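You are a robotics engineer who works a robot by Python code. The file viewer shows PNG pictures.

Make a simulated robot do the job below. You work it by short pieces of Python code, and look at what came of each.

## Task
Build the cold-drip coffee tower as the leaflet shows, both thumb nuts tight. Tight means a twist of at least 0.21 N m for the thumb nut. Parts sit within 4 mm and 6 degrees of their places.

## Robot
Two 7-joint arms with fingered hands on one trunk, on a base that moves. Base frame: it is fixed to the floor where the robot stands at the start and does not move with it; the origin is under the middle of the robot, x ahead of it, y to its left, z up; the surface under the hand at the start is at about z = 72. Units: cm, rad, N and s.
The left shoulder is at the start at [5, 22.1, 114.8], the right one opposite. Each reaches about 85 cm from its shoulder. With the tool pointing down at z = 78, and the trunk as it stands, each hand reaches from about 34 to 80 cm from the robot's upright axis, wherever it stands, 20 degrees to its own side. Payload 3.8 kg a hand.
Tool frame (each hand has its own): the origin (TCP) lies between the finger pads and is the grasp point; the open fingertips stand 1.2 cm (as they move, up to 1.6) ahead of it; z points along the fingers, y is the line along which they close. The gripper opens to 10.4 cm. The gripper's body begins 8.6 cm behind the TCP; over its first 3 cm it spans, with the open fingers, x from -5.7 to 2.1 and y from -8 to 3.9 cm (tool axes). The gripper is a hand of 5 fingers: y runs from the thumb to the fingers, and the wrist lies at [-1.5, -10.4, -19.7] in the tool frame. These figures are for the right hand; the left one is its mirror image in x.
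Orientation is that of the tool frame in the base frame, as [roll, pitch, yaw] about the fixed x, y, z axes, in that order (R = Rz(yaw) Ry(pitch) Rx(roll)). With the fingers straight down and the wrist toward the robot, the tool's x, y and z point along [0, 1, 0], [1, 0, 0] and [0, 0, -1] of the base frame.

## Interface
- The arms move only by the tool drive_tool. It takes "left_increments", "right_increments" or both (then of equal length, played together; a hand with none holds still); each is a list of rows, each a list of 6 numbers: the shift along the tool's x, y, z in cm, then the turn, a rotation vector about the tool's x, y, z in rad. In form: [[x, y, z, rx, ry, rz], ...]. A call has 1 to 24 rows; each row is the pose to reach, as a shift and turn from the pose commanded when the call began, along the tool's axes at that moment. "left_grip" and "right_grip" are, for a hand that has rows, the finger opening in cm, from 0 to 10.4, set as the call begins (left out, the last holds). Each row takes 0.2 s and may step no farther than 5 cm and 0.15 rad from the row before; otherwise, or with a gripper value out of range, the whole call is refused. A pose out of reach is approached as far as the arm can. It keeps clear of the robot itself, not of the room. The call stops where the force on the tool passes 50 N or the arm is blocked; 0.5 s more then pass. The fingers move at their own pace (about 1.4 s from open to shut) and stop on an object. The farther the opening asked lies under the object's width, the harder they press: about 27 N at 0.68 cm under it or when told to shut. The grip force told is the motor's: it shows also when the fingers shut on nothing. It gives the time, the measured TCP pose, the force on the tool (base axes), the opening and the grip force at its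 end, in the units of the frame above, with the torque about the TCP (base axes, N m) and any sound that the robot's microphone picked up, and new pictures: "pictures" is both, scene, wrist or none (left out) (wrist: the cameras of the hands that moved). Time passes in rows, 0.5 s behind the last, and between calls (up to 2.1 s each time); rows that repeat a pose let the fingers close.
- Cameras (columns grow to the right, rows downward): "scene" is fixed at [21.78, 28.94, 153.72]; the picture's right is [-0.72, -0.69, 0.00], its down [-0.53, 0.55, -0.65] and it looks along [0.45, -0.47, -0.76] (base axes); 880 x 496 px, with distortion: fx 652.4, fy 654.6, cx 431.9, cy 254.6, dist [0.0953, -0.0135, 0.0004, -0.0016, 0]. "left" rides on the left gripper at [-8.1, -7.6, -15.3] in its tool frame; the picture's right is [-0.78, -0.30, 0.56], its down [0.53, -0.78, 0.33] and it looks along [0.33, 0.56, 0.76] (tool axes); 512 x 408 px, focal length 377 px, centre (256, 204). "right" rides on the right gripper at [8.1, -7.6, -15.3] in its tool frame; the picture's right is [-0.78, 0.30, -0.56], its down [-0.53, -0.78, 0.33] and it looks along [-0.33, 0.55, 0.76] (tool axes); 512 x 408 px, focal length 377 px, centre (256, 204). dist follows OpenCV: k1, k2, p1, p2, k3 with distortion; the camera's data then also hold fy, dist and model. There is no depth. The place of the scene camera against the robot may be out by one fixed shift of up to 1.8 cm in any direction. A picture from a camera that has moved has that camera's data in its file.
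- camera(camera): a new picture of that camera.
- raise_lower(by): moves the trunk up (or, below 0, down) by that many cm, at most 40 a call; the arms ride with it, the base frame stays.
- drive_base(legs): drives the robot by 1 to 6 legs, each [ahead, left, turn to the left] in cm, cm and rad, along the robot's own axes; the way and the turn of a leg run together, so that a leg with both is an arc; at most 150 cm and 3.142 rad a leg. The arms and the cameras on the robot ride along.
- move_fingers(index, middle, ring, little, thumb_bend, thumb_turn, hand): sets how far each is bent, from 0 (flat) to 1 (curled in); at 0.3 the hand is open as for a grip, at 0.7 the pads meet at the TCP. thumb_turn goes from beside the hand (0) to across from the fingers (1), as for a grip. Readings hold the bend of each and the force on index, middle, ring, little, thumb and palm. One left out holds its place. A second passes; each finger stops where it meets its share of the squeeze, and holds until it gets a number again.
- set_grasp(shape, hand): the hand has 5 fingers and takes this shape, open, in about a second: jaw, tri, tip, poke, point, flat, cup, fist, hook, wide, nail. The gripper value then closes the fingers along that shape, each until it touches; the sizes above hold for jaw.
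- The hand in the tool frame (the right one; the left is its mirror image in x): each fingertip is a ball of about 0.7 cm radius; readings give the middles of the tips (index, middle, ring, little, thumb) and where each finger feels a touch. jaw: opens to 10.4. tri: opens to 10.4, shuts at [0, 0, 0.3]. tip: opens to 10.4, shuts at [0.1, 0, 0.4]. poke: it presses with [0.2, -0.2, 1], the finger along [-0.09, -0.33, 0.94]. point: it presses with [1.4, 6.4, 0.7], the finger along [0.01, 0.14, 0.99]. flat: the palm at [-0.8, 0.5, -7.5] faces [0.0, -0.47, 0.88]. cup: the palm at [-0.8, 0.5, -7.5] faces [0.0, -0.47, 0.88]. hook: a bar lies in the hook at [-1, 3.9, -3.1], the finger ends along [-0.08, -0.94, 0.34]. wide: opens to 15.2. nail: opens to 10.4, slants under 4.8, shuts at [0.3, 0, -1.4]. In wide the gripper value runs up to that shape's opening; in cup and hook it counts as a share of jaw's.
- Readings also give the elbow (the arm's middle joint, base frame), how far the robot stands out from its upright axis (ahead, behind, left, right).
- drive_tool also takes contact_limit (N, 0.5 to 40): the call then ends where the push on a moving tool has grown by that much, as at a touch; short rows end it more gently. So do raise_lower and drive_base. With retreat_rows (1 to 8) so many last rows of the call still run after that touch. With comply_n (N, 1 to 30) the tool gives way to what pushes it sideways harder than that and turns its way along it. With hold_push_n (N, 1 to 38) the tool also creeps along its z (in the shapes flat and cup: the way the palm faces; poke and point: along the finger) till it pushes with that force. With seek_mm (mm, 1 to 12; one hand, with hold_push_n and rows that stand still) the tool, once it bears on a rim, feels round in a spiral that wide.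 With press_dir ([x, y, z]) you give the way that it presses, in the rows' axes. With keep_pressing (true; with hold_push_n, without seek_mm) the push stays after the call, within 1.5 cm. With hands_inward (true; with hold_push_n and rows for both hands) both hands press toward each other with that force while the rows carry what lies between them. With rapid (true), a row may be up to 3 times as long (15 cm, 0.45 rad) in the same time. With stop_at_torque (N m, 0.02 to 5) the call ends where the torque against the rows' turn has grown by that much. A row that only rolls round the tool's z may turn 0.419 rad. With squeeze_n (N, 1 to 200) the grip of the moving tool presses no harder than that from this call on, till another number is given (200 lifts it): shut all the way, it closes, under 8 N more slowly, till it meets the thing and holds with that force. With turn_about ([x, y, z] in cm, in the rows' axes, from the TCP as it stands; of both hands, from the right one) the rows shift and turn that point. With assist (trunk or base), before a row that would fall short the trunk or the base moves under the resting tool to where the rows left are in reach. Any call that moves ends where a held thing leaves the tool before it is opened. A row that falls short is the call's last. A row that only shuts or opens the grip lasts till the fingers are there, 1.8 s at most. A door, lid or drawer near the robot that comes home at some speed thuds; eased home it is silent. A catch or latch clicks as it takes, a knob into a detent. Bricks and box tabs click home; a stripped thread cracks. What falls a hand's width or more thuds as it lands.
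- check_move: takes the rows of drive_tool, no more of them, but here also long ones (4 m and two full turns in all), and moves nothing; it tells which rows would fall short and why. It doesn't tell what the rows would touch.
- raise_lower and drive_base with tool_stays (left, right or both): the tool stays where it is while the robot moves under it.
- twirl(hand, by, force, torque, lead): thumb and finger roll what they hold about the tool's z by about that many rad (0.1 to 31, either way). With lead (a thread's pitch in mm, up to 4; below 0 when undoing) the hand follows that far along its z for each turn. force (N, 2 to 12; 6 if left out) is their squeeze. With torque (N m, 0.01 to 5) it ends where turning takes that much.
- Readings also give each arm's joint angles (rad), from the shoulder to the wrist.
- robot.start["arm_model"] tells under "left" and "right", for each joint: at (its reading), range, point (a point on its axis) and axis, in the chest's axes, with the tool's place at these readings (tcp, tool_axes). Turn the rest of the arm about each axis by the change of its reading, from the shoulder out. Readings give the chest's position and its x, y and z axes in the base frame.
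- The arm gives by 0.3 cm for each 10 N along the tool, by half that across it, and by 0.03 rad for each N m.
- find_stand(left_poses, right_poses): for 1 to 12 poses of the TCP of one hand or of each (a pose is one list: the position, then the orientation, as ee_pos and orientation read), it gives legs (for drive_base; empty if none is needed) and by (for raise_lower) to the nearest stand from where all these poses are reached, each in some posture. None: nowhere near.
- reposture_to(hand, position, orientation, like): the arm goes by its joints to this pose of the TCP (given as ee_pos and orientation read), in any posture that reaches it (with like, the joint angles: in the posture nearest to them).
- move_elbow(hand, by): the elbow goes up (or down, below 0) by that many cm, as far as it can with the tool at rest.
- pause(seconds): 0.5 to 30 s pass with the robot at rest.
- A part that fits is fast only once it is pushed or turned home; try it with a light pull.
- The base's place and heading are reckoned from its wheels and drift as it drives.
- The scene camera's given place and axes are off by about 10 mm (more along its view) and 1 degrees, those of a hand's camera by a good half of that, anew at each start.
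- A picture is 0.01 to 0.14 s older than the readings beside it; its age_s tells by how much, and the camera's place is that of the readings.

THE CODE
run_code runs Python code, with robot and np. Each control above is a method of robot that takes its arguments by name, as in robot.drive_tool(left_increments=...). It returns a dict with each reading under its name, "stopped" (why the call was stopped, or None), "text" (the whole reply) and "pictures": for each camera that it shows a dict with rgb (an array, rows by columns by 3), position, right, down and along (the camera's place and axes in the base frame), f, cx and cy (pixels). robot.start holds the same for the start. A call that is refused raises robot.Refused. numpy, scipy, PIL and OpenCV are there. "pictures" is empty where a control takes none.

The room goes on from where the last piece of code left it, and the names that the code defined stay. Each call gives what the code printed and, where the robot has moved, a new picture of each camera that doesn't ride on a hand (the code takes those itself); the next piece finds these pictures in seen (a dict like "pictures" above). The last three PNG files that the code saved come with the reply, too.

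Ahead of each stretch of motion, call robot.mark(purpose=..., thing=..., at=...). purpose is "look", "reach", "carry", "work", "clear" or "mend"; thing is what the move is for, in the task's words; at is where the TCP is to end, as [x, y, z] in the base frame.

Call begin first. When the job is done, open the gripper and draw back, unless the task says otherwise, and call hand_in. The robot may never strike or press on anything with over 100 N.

Request:
begin()

```text
The code runs in /workdir/runs/start0.
time: 0.0
left_ee_pos: [43.66, 13.29, 100.69]
left_orientation: [3.141, 0.0, 1.57]
left_wrist_force: [0.0, -0.5, 0.0]
left_moment: [0.03, 0.01, -0.03]
left_opening: 10.42
left_gripper_force: 0.0
left_shape: jaw
left_bend: [0.3, 0.3, 0.3, 0.3, 0.3, 0.97]
left_finger forces: [0.0, 0.2, 0.1, 0.0, 0.0, 0.0]
left_fingertips: [[-0.61, 5.77, 0.31], [1.11, 5.92, 0.4], [2.81, 6.06, -0.02], [4.31, 5.66, -1.86], [-0.03, -5.89, 0.22]]
left_joint angles: [0.909, 0.62, -0.553, 2.344, 0.658, -2.007, 0.904]
left_elbow: [23.71, 37.58, 98.74]
right_ee_pos: [44.04, -23.09, 101.07]
right_orientation: [-3.14, 0.0, 1.571]
right_wrist_force: [0.3, 0.5, 0.1]
right_moment: [-0.03, 0.0, 0.0]
right_opening: 10.36
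right_gripper_force: 0.0
right_shape: jaw
right_bend: [0.3, 0.3, 0.3, 0.3, 0.3, 0.97]
right_finger forces: [0.1, 0.0, 0.0, 0.1, 0.1, 0.1]
right_fingertips: [[0.63, 5.77, 0.36], [-1.14, 5.93, 0.33], [-2.82, 5.88, 0.02], [-4.35, 5.77, -1.92], [0.01, -5.89, 0.26]]
right_joint angles: [1.002, 1.244, -0.604, 2.36, 1.084, -1.548, 0.93]
right_elbow: [14.84, -48.99, 109.65]
trunk travel left (down, up): [-22.6, 23.1]
robot x, y, heading: [0.31, -0.39, 0.003]
stands out: [51.6, 31.6, 44.8, 56.7]
chest position: [1.09, -0.07, 115.27]
chest axes: [[0.9901, 0.0, -0.1402], [0.0, 1.0, 0.0], [0.1402, 0.0, 0.9901]]
at 0 s; pictures: scene
```

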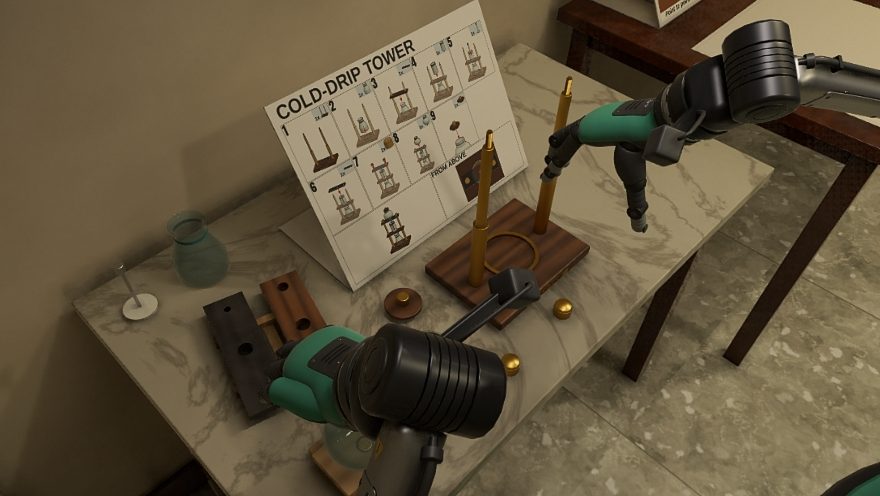

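```python
from PIL import Image
import cv2, json
print(robot.start.keys())
pics={}
for c in ['scene','left','right']:
    r=robot.camera(camera=c)
    p=r['pictures'][c]; pics[c]=p
    print(c,{k:v for k,v in p.items() if k!='rgb'})
Image.fromarray(pics['left']['rgb']).resize((1024,816),Image.LANCZOS).save('l.png')
Image.fromarray(pics['right']['rgb']).resize((1024,816),Image.LANCZOS).save('r.png')
Image.fromarray(pics['scene']['rgb'][0:300,250:550]).resize((1200,1200),Image.LANCZOS).save('s.png')
print(robot.start['arm_model'])
```

```text
dict_keys(['stopped', 'text', 'time', 'left_ee_pos', 'left_orientation', 'left_wrist_force', 'left_moment', 'left_opening', 'left_gripper_force', 'left_shape', 'left_bend', 'left_finger forces', 'left_fingertips', 'left_joint angles', 'left_elbow', 'right_ee_pos', 'right_orientation', 'right_wrist_force', 'right_moment', 'right_opening', 'right_gripper_force', 'right_shape', 'right_bend', 'right_finger forces', 'right_fingertips', 'right_joint angles', 'right_elbow', 'trunk travel left (down, up)', 'robot x, y, heading', 'stands out', 'chest position', 'chest axes', 'pictures', 'arm_model'])
scene {'position': array([ 21.78,  28.94, 153.72]), 'right': array([-0.7238, -0.69  ,  0.    ]), 'down': array([-0.5267,  0.5525, -0.646 ]), 'along': array([ 0.4458, -0.4676, -0.7633]), 'f': 652.4, 'cx': 431.9, 'cy': 254.6, 'fy': 654.6, 'dist': array([ 0.0953, -0.0135,  0.0004, -0.0016,  0.    ]), 'model': 'radial', 'age_s': 0.046}
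left {'position': array([ 36.1 ,   5.18, 115.83]), 'right': array([-0.2967, -0.7751, -0.5578]), 'down': array([-0.7764,  0.5358, -0.3317]), 'along': array([ 0.556 ,  0.3347, -0.7609]), 'f': 377.4, 'cx': 256.0, 'cy': 204.0, 'age_s': 0.024}
right {'position': array([ 36.47, -14.94, 116.36]), 'right': array([ 0.2955, -0.7761,  0.5571]), 'down': array([-0.7778, -0.534 , -0.3313]), 'along': array([ 0.5546, -0.3354, -0.7616]), 'f': 377.4, 'cx': 256.0, 'cy': 204.0, 'age_s': 0.033}
{'left': {'at': [0.90844, 0.61907, -0.55397, 2.34468, 0.65747, -2.00713, 0.90356], 'range': [[-1.15192, 2.96706], [-0.40143, 2.56563], [-2.56563, 2.56563], [0.03491, 2.51327], [-2.86234, 2.86234], [-2.00713, 2.00713], [-3.00197, 3.00197]], 'point': [[3.97, 15.21, 0.02], [3.97, 22.11, 0.02], [9.6, 27.2, -4.36], [24.99, 37.79, -13.17], [28.95, 30.66, -5.93], [31.11, 14.78, 9.58], [35.0, 14.78, 5.69]], 'axis': [[0.0, -1.0, 0.0], [0.6148, 0.0, 0.7887], [-0.6424, -0.5802, 0.5007], [0.0658, -0.6927, -0.7183], [-0.0971, 0.712, -0.6955], [-0.5549, -0.6188, -0.556], [-0.7078, -0.0001, 0.7064]], 'slides': [False, False, False, False, False, False, False], 'tcp': [44.22, 13.28, -8.49], 'tool_axes': [[0.0, 1.0, 0.0001], [0.9901, 0.0, 0.1401], [0.1401, 0.0001, -0.9901]]}, 'right': {'at': [1.00164, 1.24459, -0.60406, 2.36056, 1.08298, -1.54758, 0.93009], 'range': [[-1.15192, 2.96706], [-0.40143, 2.56563], [-2.56563, 2.56563], [0.03491, 2.51327], [-2.86234, 2.86234], [-2.00713, 2.00713], [-3.00197, 3.00197]], 'point': [[3.97, -15.2, 0.02], [3.97, -22.11, 0.02], [6.34, -30.4, -1.49], [14.51, -49.23, -3.82], [21.57, -42.41, 0.93], [31.37, -24.55, 10.0], [35.26, -24.55, 6.12]], 'axis': [[0.0, -1.0, 0.0], [-0.5387, 0.0, -0.8425], [0.27, -0.9472, -0.1726], [-0.3508, -0.2638, 0.8985], [0.4395, 0.8009, 0.4067], [0.5661, -0.5985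, 0.5669], [0.7075, -0.0003, -0.7068]], 'slides': [False, False, False, False, False, False, False], 'tcp': [44.47, -23.06, -8.07], 'tool_axes': [[0.0008, 1.0, 0.0004], [0.9902, -0.0009, 0.1397], [0.1397, 0.0003, -0.9902]]}}
at 0 s; pictures: l.png, r.png, s.png
```

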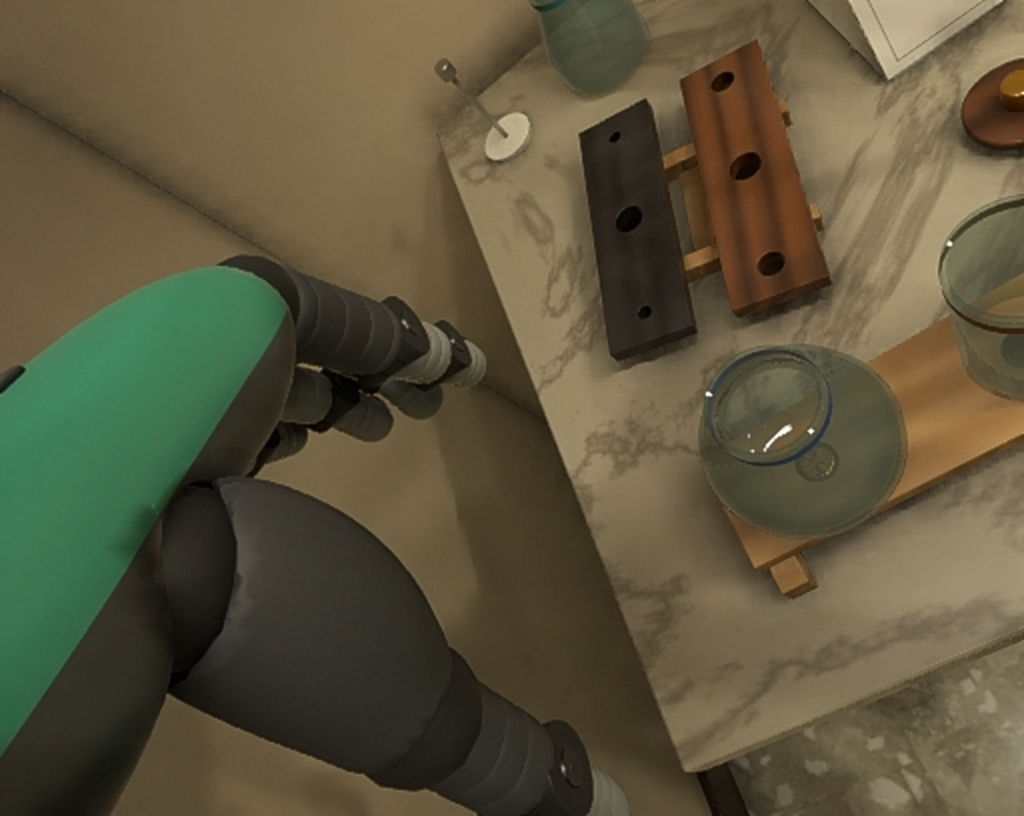

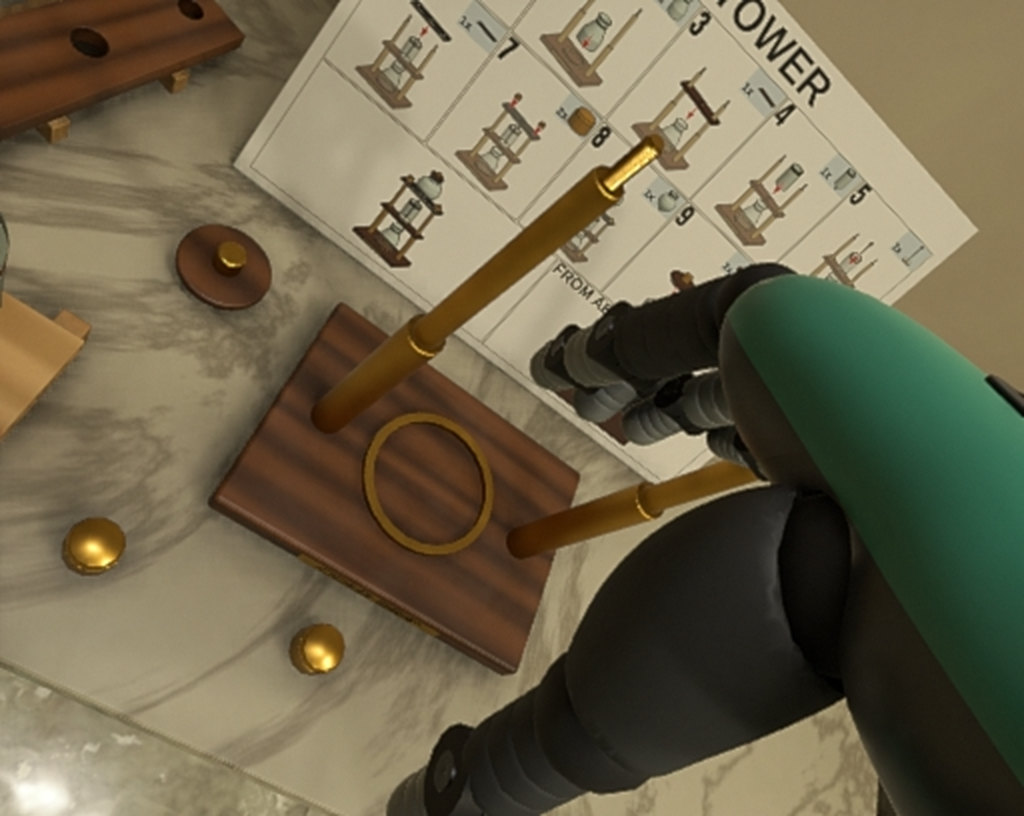

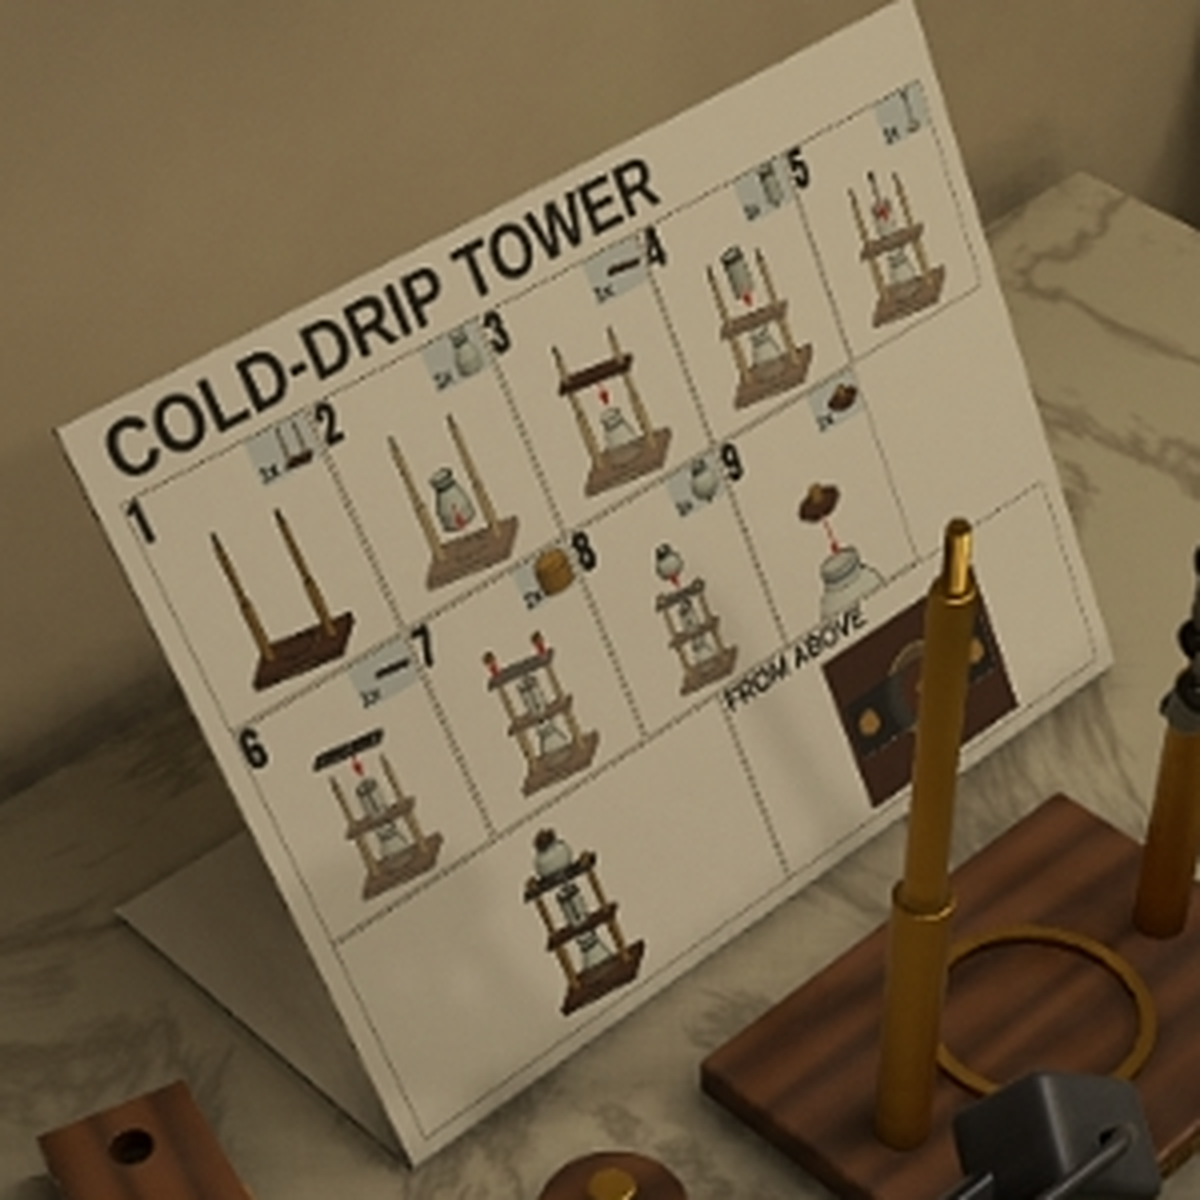

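```python
def up(img,box,s,name):
    x0,y0,x1,y1=box
    im=Image.fromarray(img).crop(box).resize((int((x1-x0)*s),int((y1-y0)*s)),Image.BICUBIC); im.save(name)
S=pics['scene']['rgb']
src=np.float32([[264,107],[478,-1],[528,166],[353,291]])
dst=np.float32([[0,0],[1600,0],[1600,1150],[0,1150]])
H=cv2.getPerspectiveTransform(src,dst)
Image.fromarray(cv2.warpPerspective(S,H,(1600,1150),flags=cv2.INTER_CUBIC)).save('a.png')
R=pics['right']['rgb']
im=Image.fromarray(R).crop((100,0,512,300)).resize((1648,1200),Image.BICUBIC).rotate(35,Image.BICUBIC); im.save('b.png')
up(S,(60,180,620,496),3,'c.png')
```

```text
at 0 s; pictures: a.png, b.png, c.png
```

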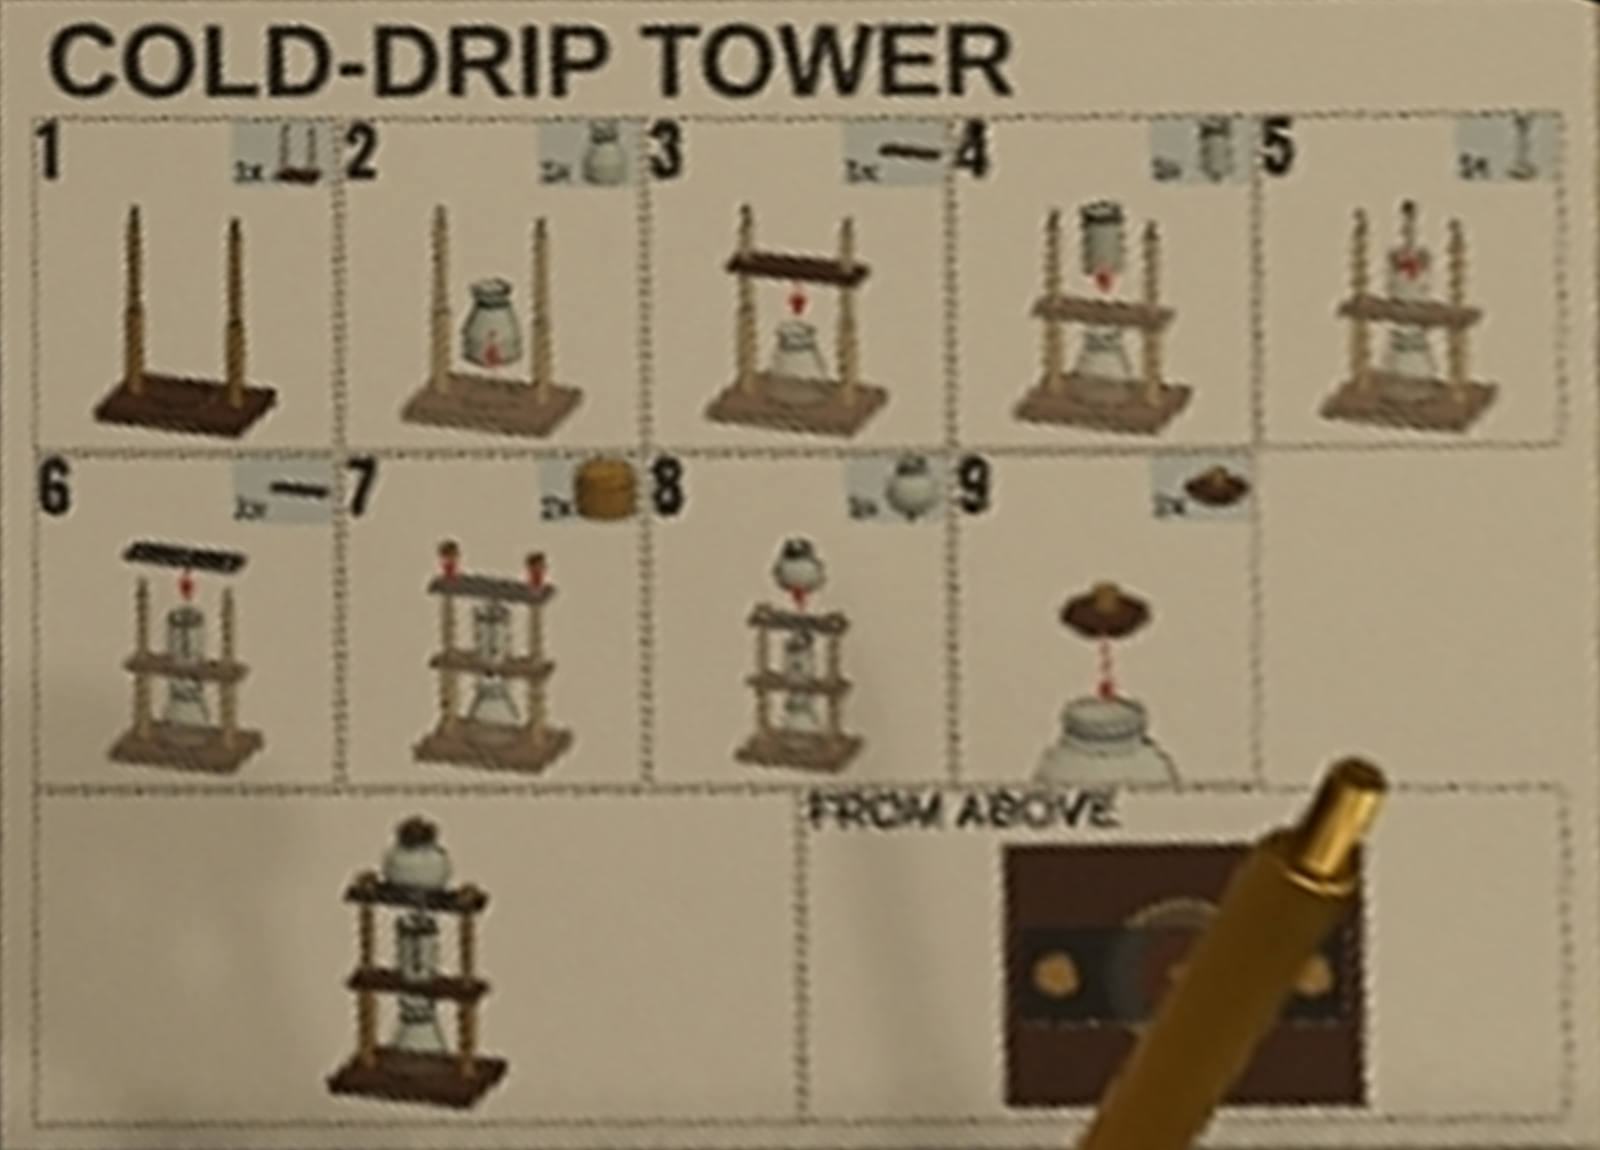

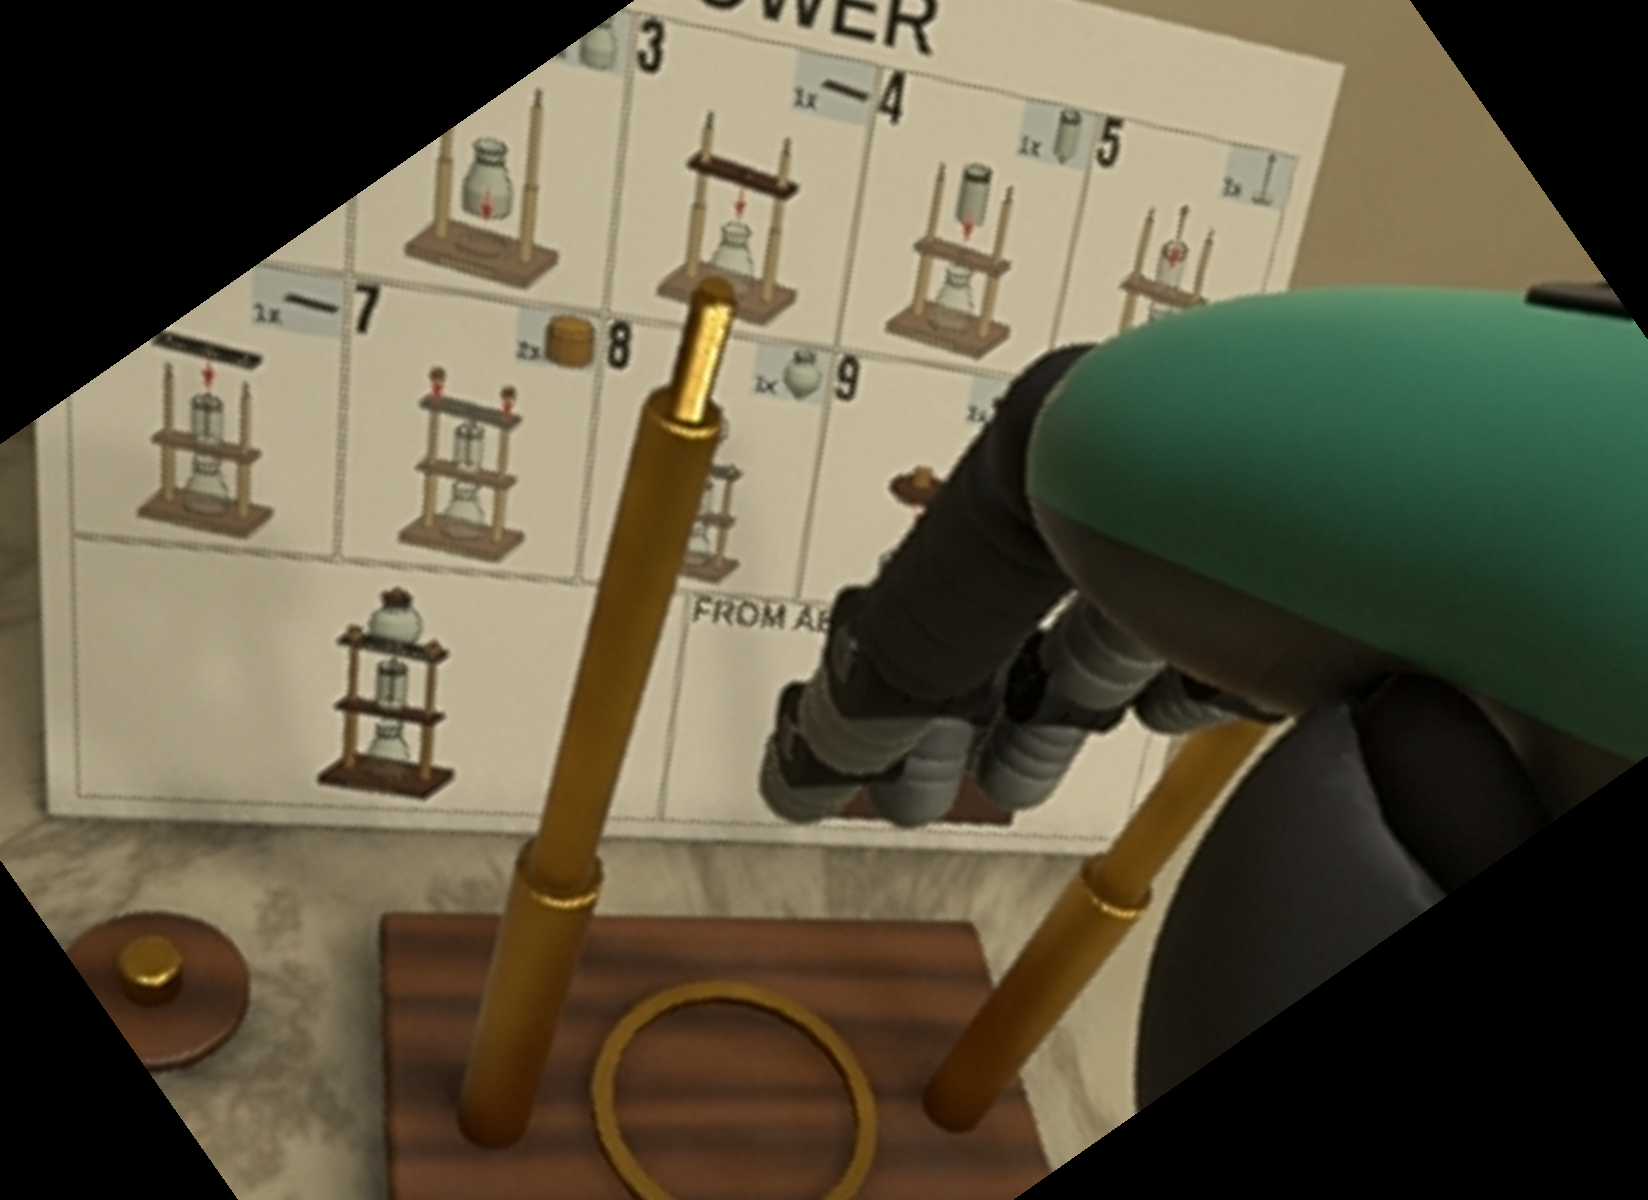

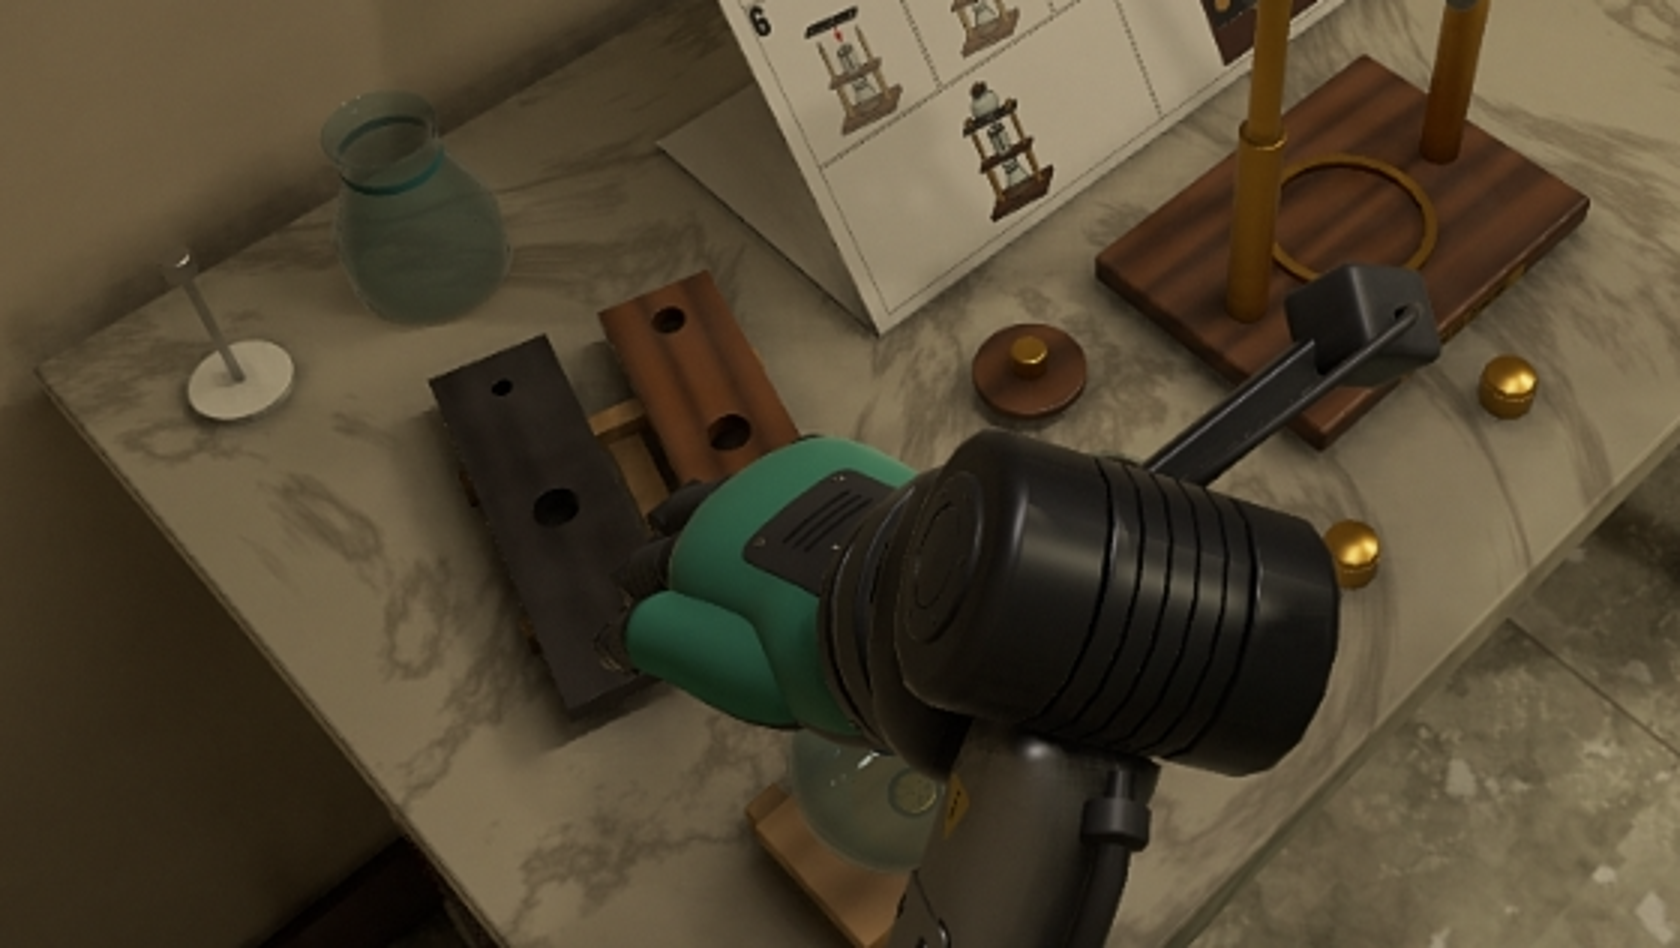

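```python
from scipy.spatial.transform import Rotation as Rot
from scipy.optimize import least_squares
from PIL import ImageDraw
np.set_printoptions(precision=2,suppress=True,linewidth=150)
def camR(p): return np.array([p['right'],p['down'],p['along']],float).T
def ray(p,uv):
    u,v=uv
    if 'dist' in p:
        K=np.array([[p['f'],0,p['cx']],[0,p['fy'],p['cy']],[0,0,1]])
        x,y=cv2.undistortPoints(np.array([[[u,v]]],float),K,np.array(p['dist'],float))[0,0]
    else: x,y=(u-p['cx'])/p['f'],(v-p['cy'])/p['f']
    d=camR(p)@np.array([x,y,1.]); return np.array(p['position'],float),d/np.linalg.norm(d)
def proj(p,X):
    X=np.atleast_2d(np.array(X,float)); c=(X-p['position'])@camR(p)
    x,y=c[:,0]/c[:,2],c[:,1]/c[:,2]
    fy=p.get('fy',p['f'])
    if 'dist' in p:
        k1,k2,p1,p2,k3=p['dist']; r2=x*x+y*y; g=1+k1*r2+k2*r2**2+k3*r2**3
        x,y=x*g+2*p1*x*y+p2*(r2+2*x*x), y*g+p1*(r2+2*y*y)+2*p2*x*y
    return np.stack([p['f']*x+p['cx'],fy*y+p['cy']],1)
def onz(p,uv,z):
    o,d=ray(p,uv); return o+d*(z-o[2])/d[2]
def tri(*obs):
    A=np.zeros((3,3));b=np.zeros(3);rs=[]
    for p,uv in obs:
        o,d=ray(p,uv);M=np.eye(3)-np.outer(d,d);A+=M;b+=M@o;rs.append((o,M))
    X=np.linalg.solve(A,b); return X,[round(float(np.linalg.norm(M@(X-o))),2) for o,M in rs]
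def zoom(p,box,s,name,gain=1.0,grid=10,pts=None,gamma=1.0):
    # pixel centres at integer coords; grid ticks labelled
    img=p['rgb'] if isinstance(p,dict) else p
    x0,y0,x1,y1=box
    a=np.clip(255*(img.astype(float)*gain/255)**gamma,0,255).astype(np.uint8)
    im=Image.fromarray(a).crop(box).resize((int((x1-x0)*s),int((y1-y0)*s)),Image.BICUBIC)
    d=ImageDraw.Draw(im,'RGBA')
    if grid:
        for x in range((x0//grid+1)*grid,x1,grid):
            X=(x-x0+.5)*s; d.line([(X,0),(X,8)],fill=(255,255,0,255)); d.text((X+2,8),str(x),fill=(255,255,0,255))
            for y in range((y0//grid+1)*grid,y1,grid):
                Y=(y-y0+.5)*s; d.ellipse([X-1,Y-1,X+1,Y+1],fill=(0,255,255,200))
        for y in range((y0//grid+1)*grid,y1,grid):
            Y=(y-y0+.5)*s; d.line([(0,Y),(8,Y)],fill=(255,255,0,255)); d.text((10,Y-5),str(y),fill=(255,255,0,255))
    if pts is not None:
        for u,v in np.array(pts).reshape(-1,2):
            X=(u-x0+.5)*s;Y=(v-y0+.5)*s; d.ellipse([X-1.5,Y-1.5,X+1.5,Y+1.5],fill=(255,0,0,255))
    im.save(name); return im
S0,L0,R0=pics['scene'],pics['left'],pics['right']
zoom(L0,(200,0,512,220),5,'a.png',1.5,20)
zoom(S0,(60,190,440,440),4,'b.png',1.6,20)
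zoom(L0,(320,80,512,320),5,'c.png',1.5,20)
```

```text
at 0 s; pictures: a.png, b.png, c.png
```

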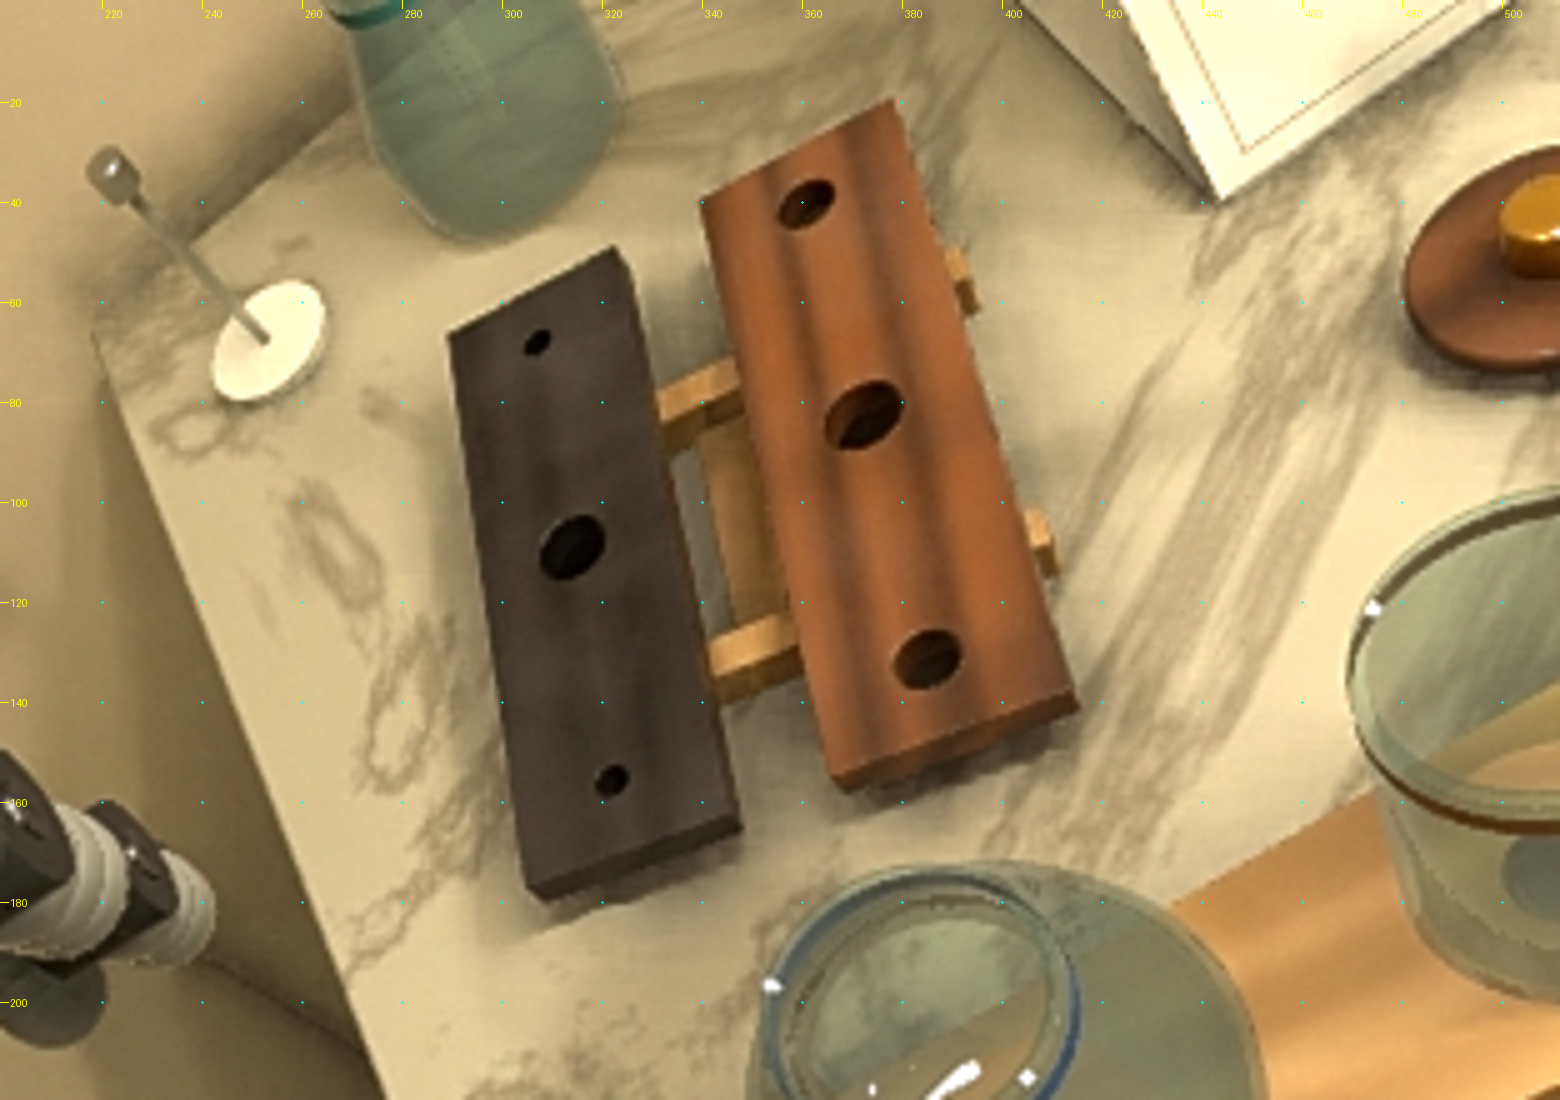

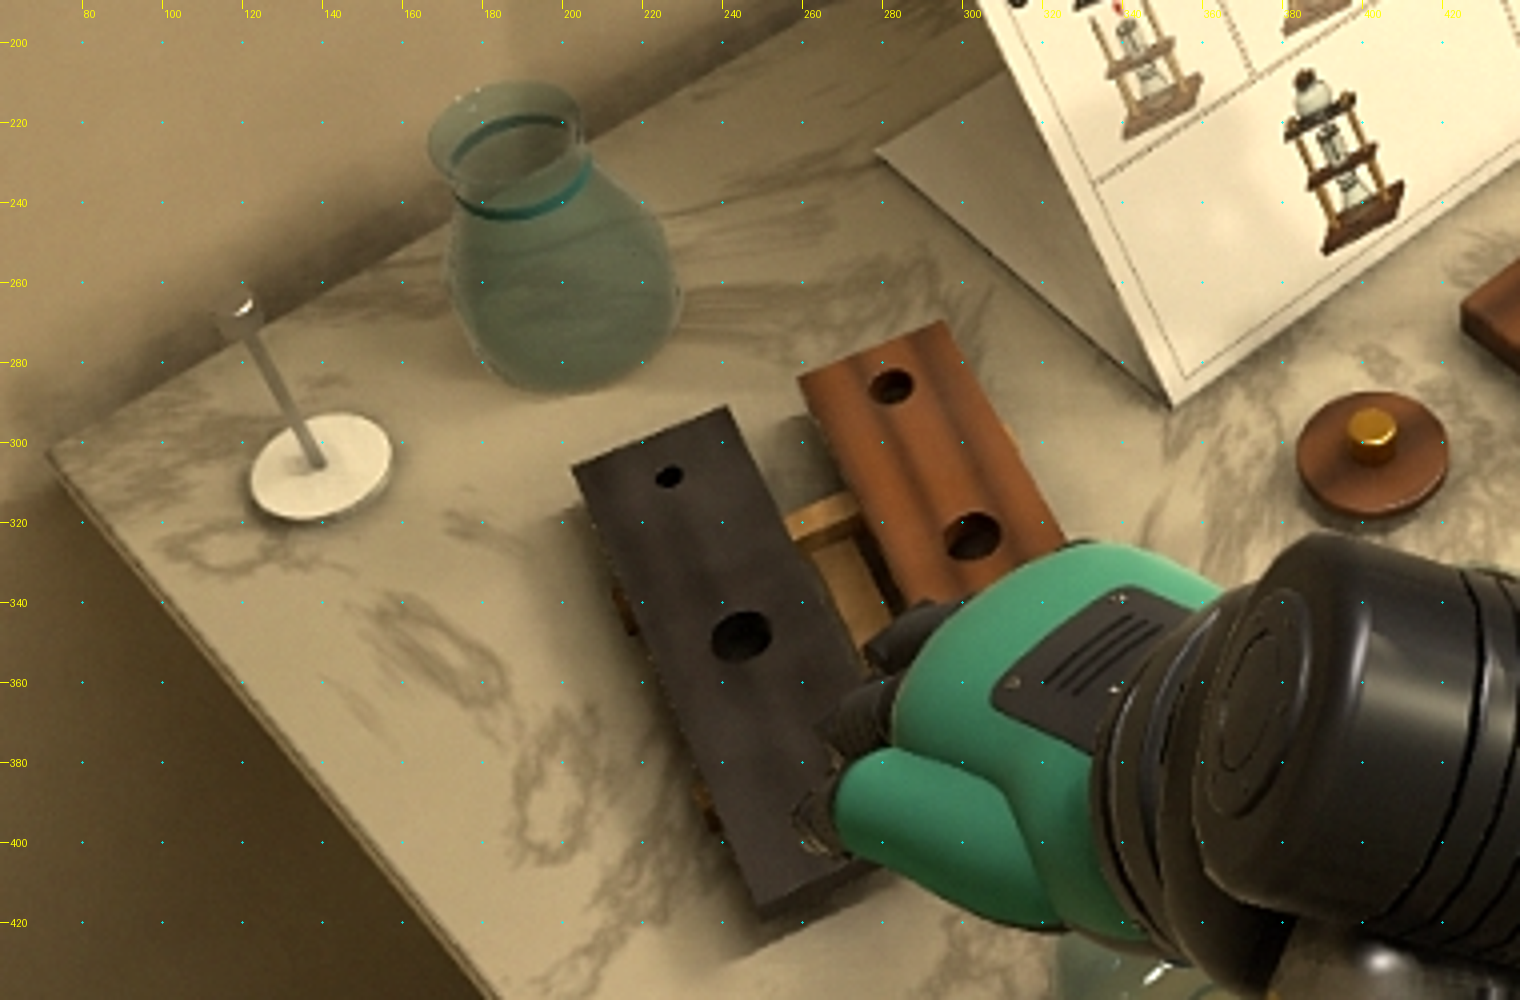

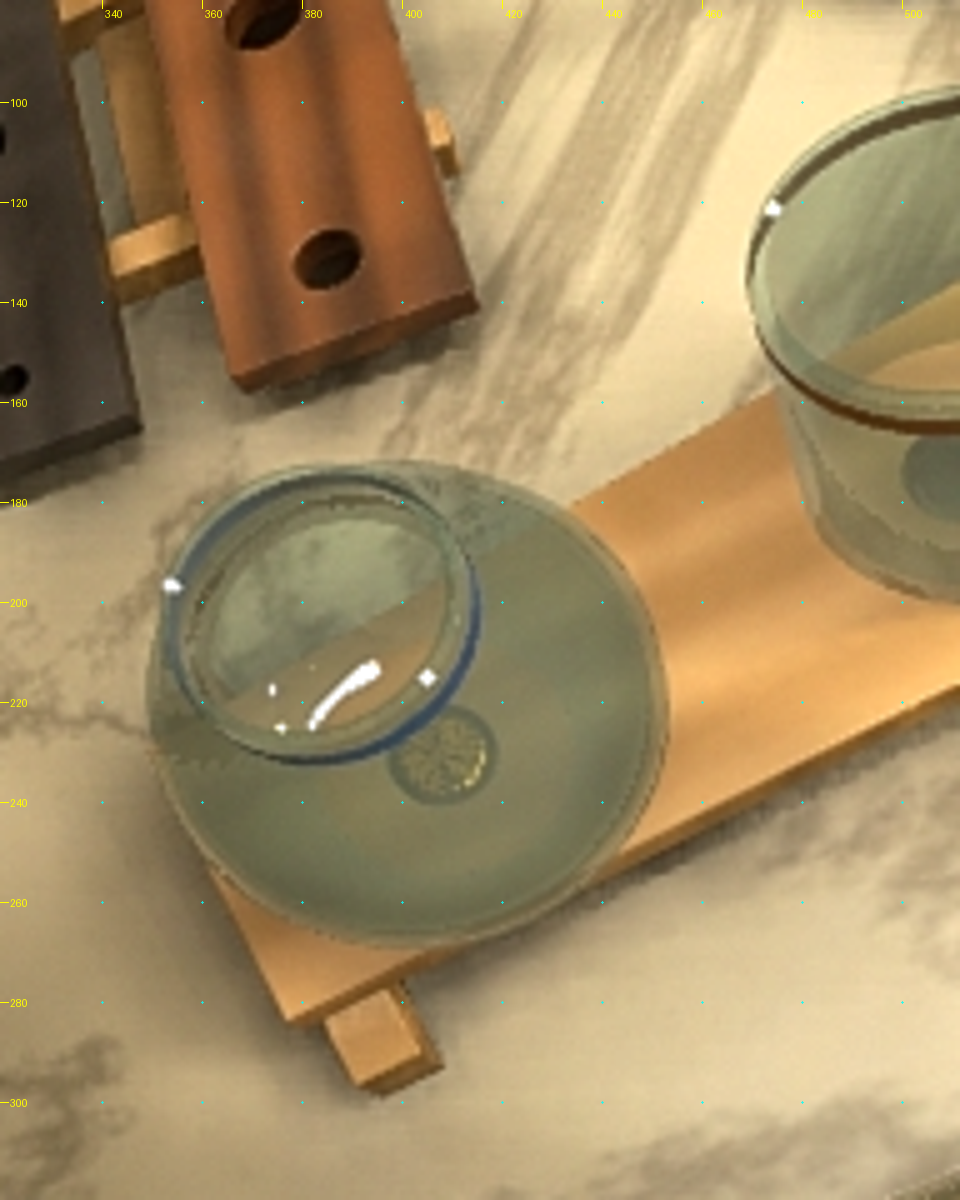

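```python
zoom(R0,(0,0,390,350),3.5,'a.png',1.5,20)
zoom(S0,(380,60,680,390),4,'b.png',1.6,20)
zoom(S0,(290,400,420,496),8,'c.png',1.6,10)
```

```text
at 0 s; pictures: a.png, b.png, c.png
```

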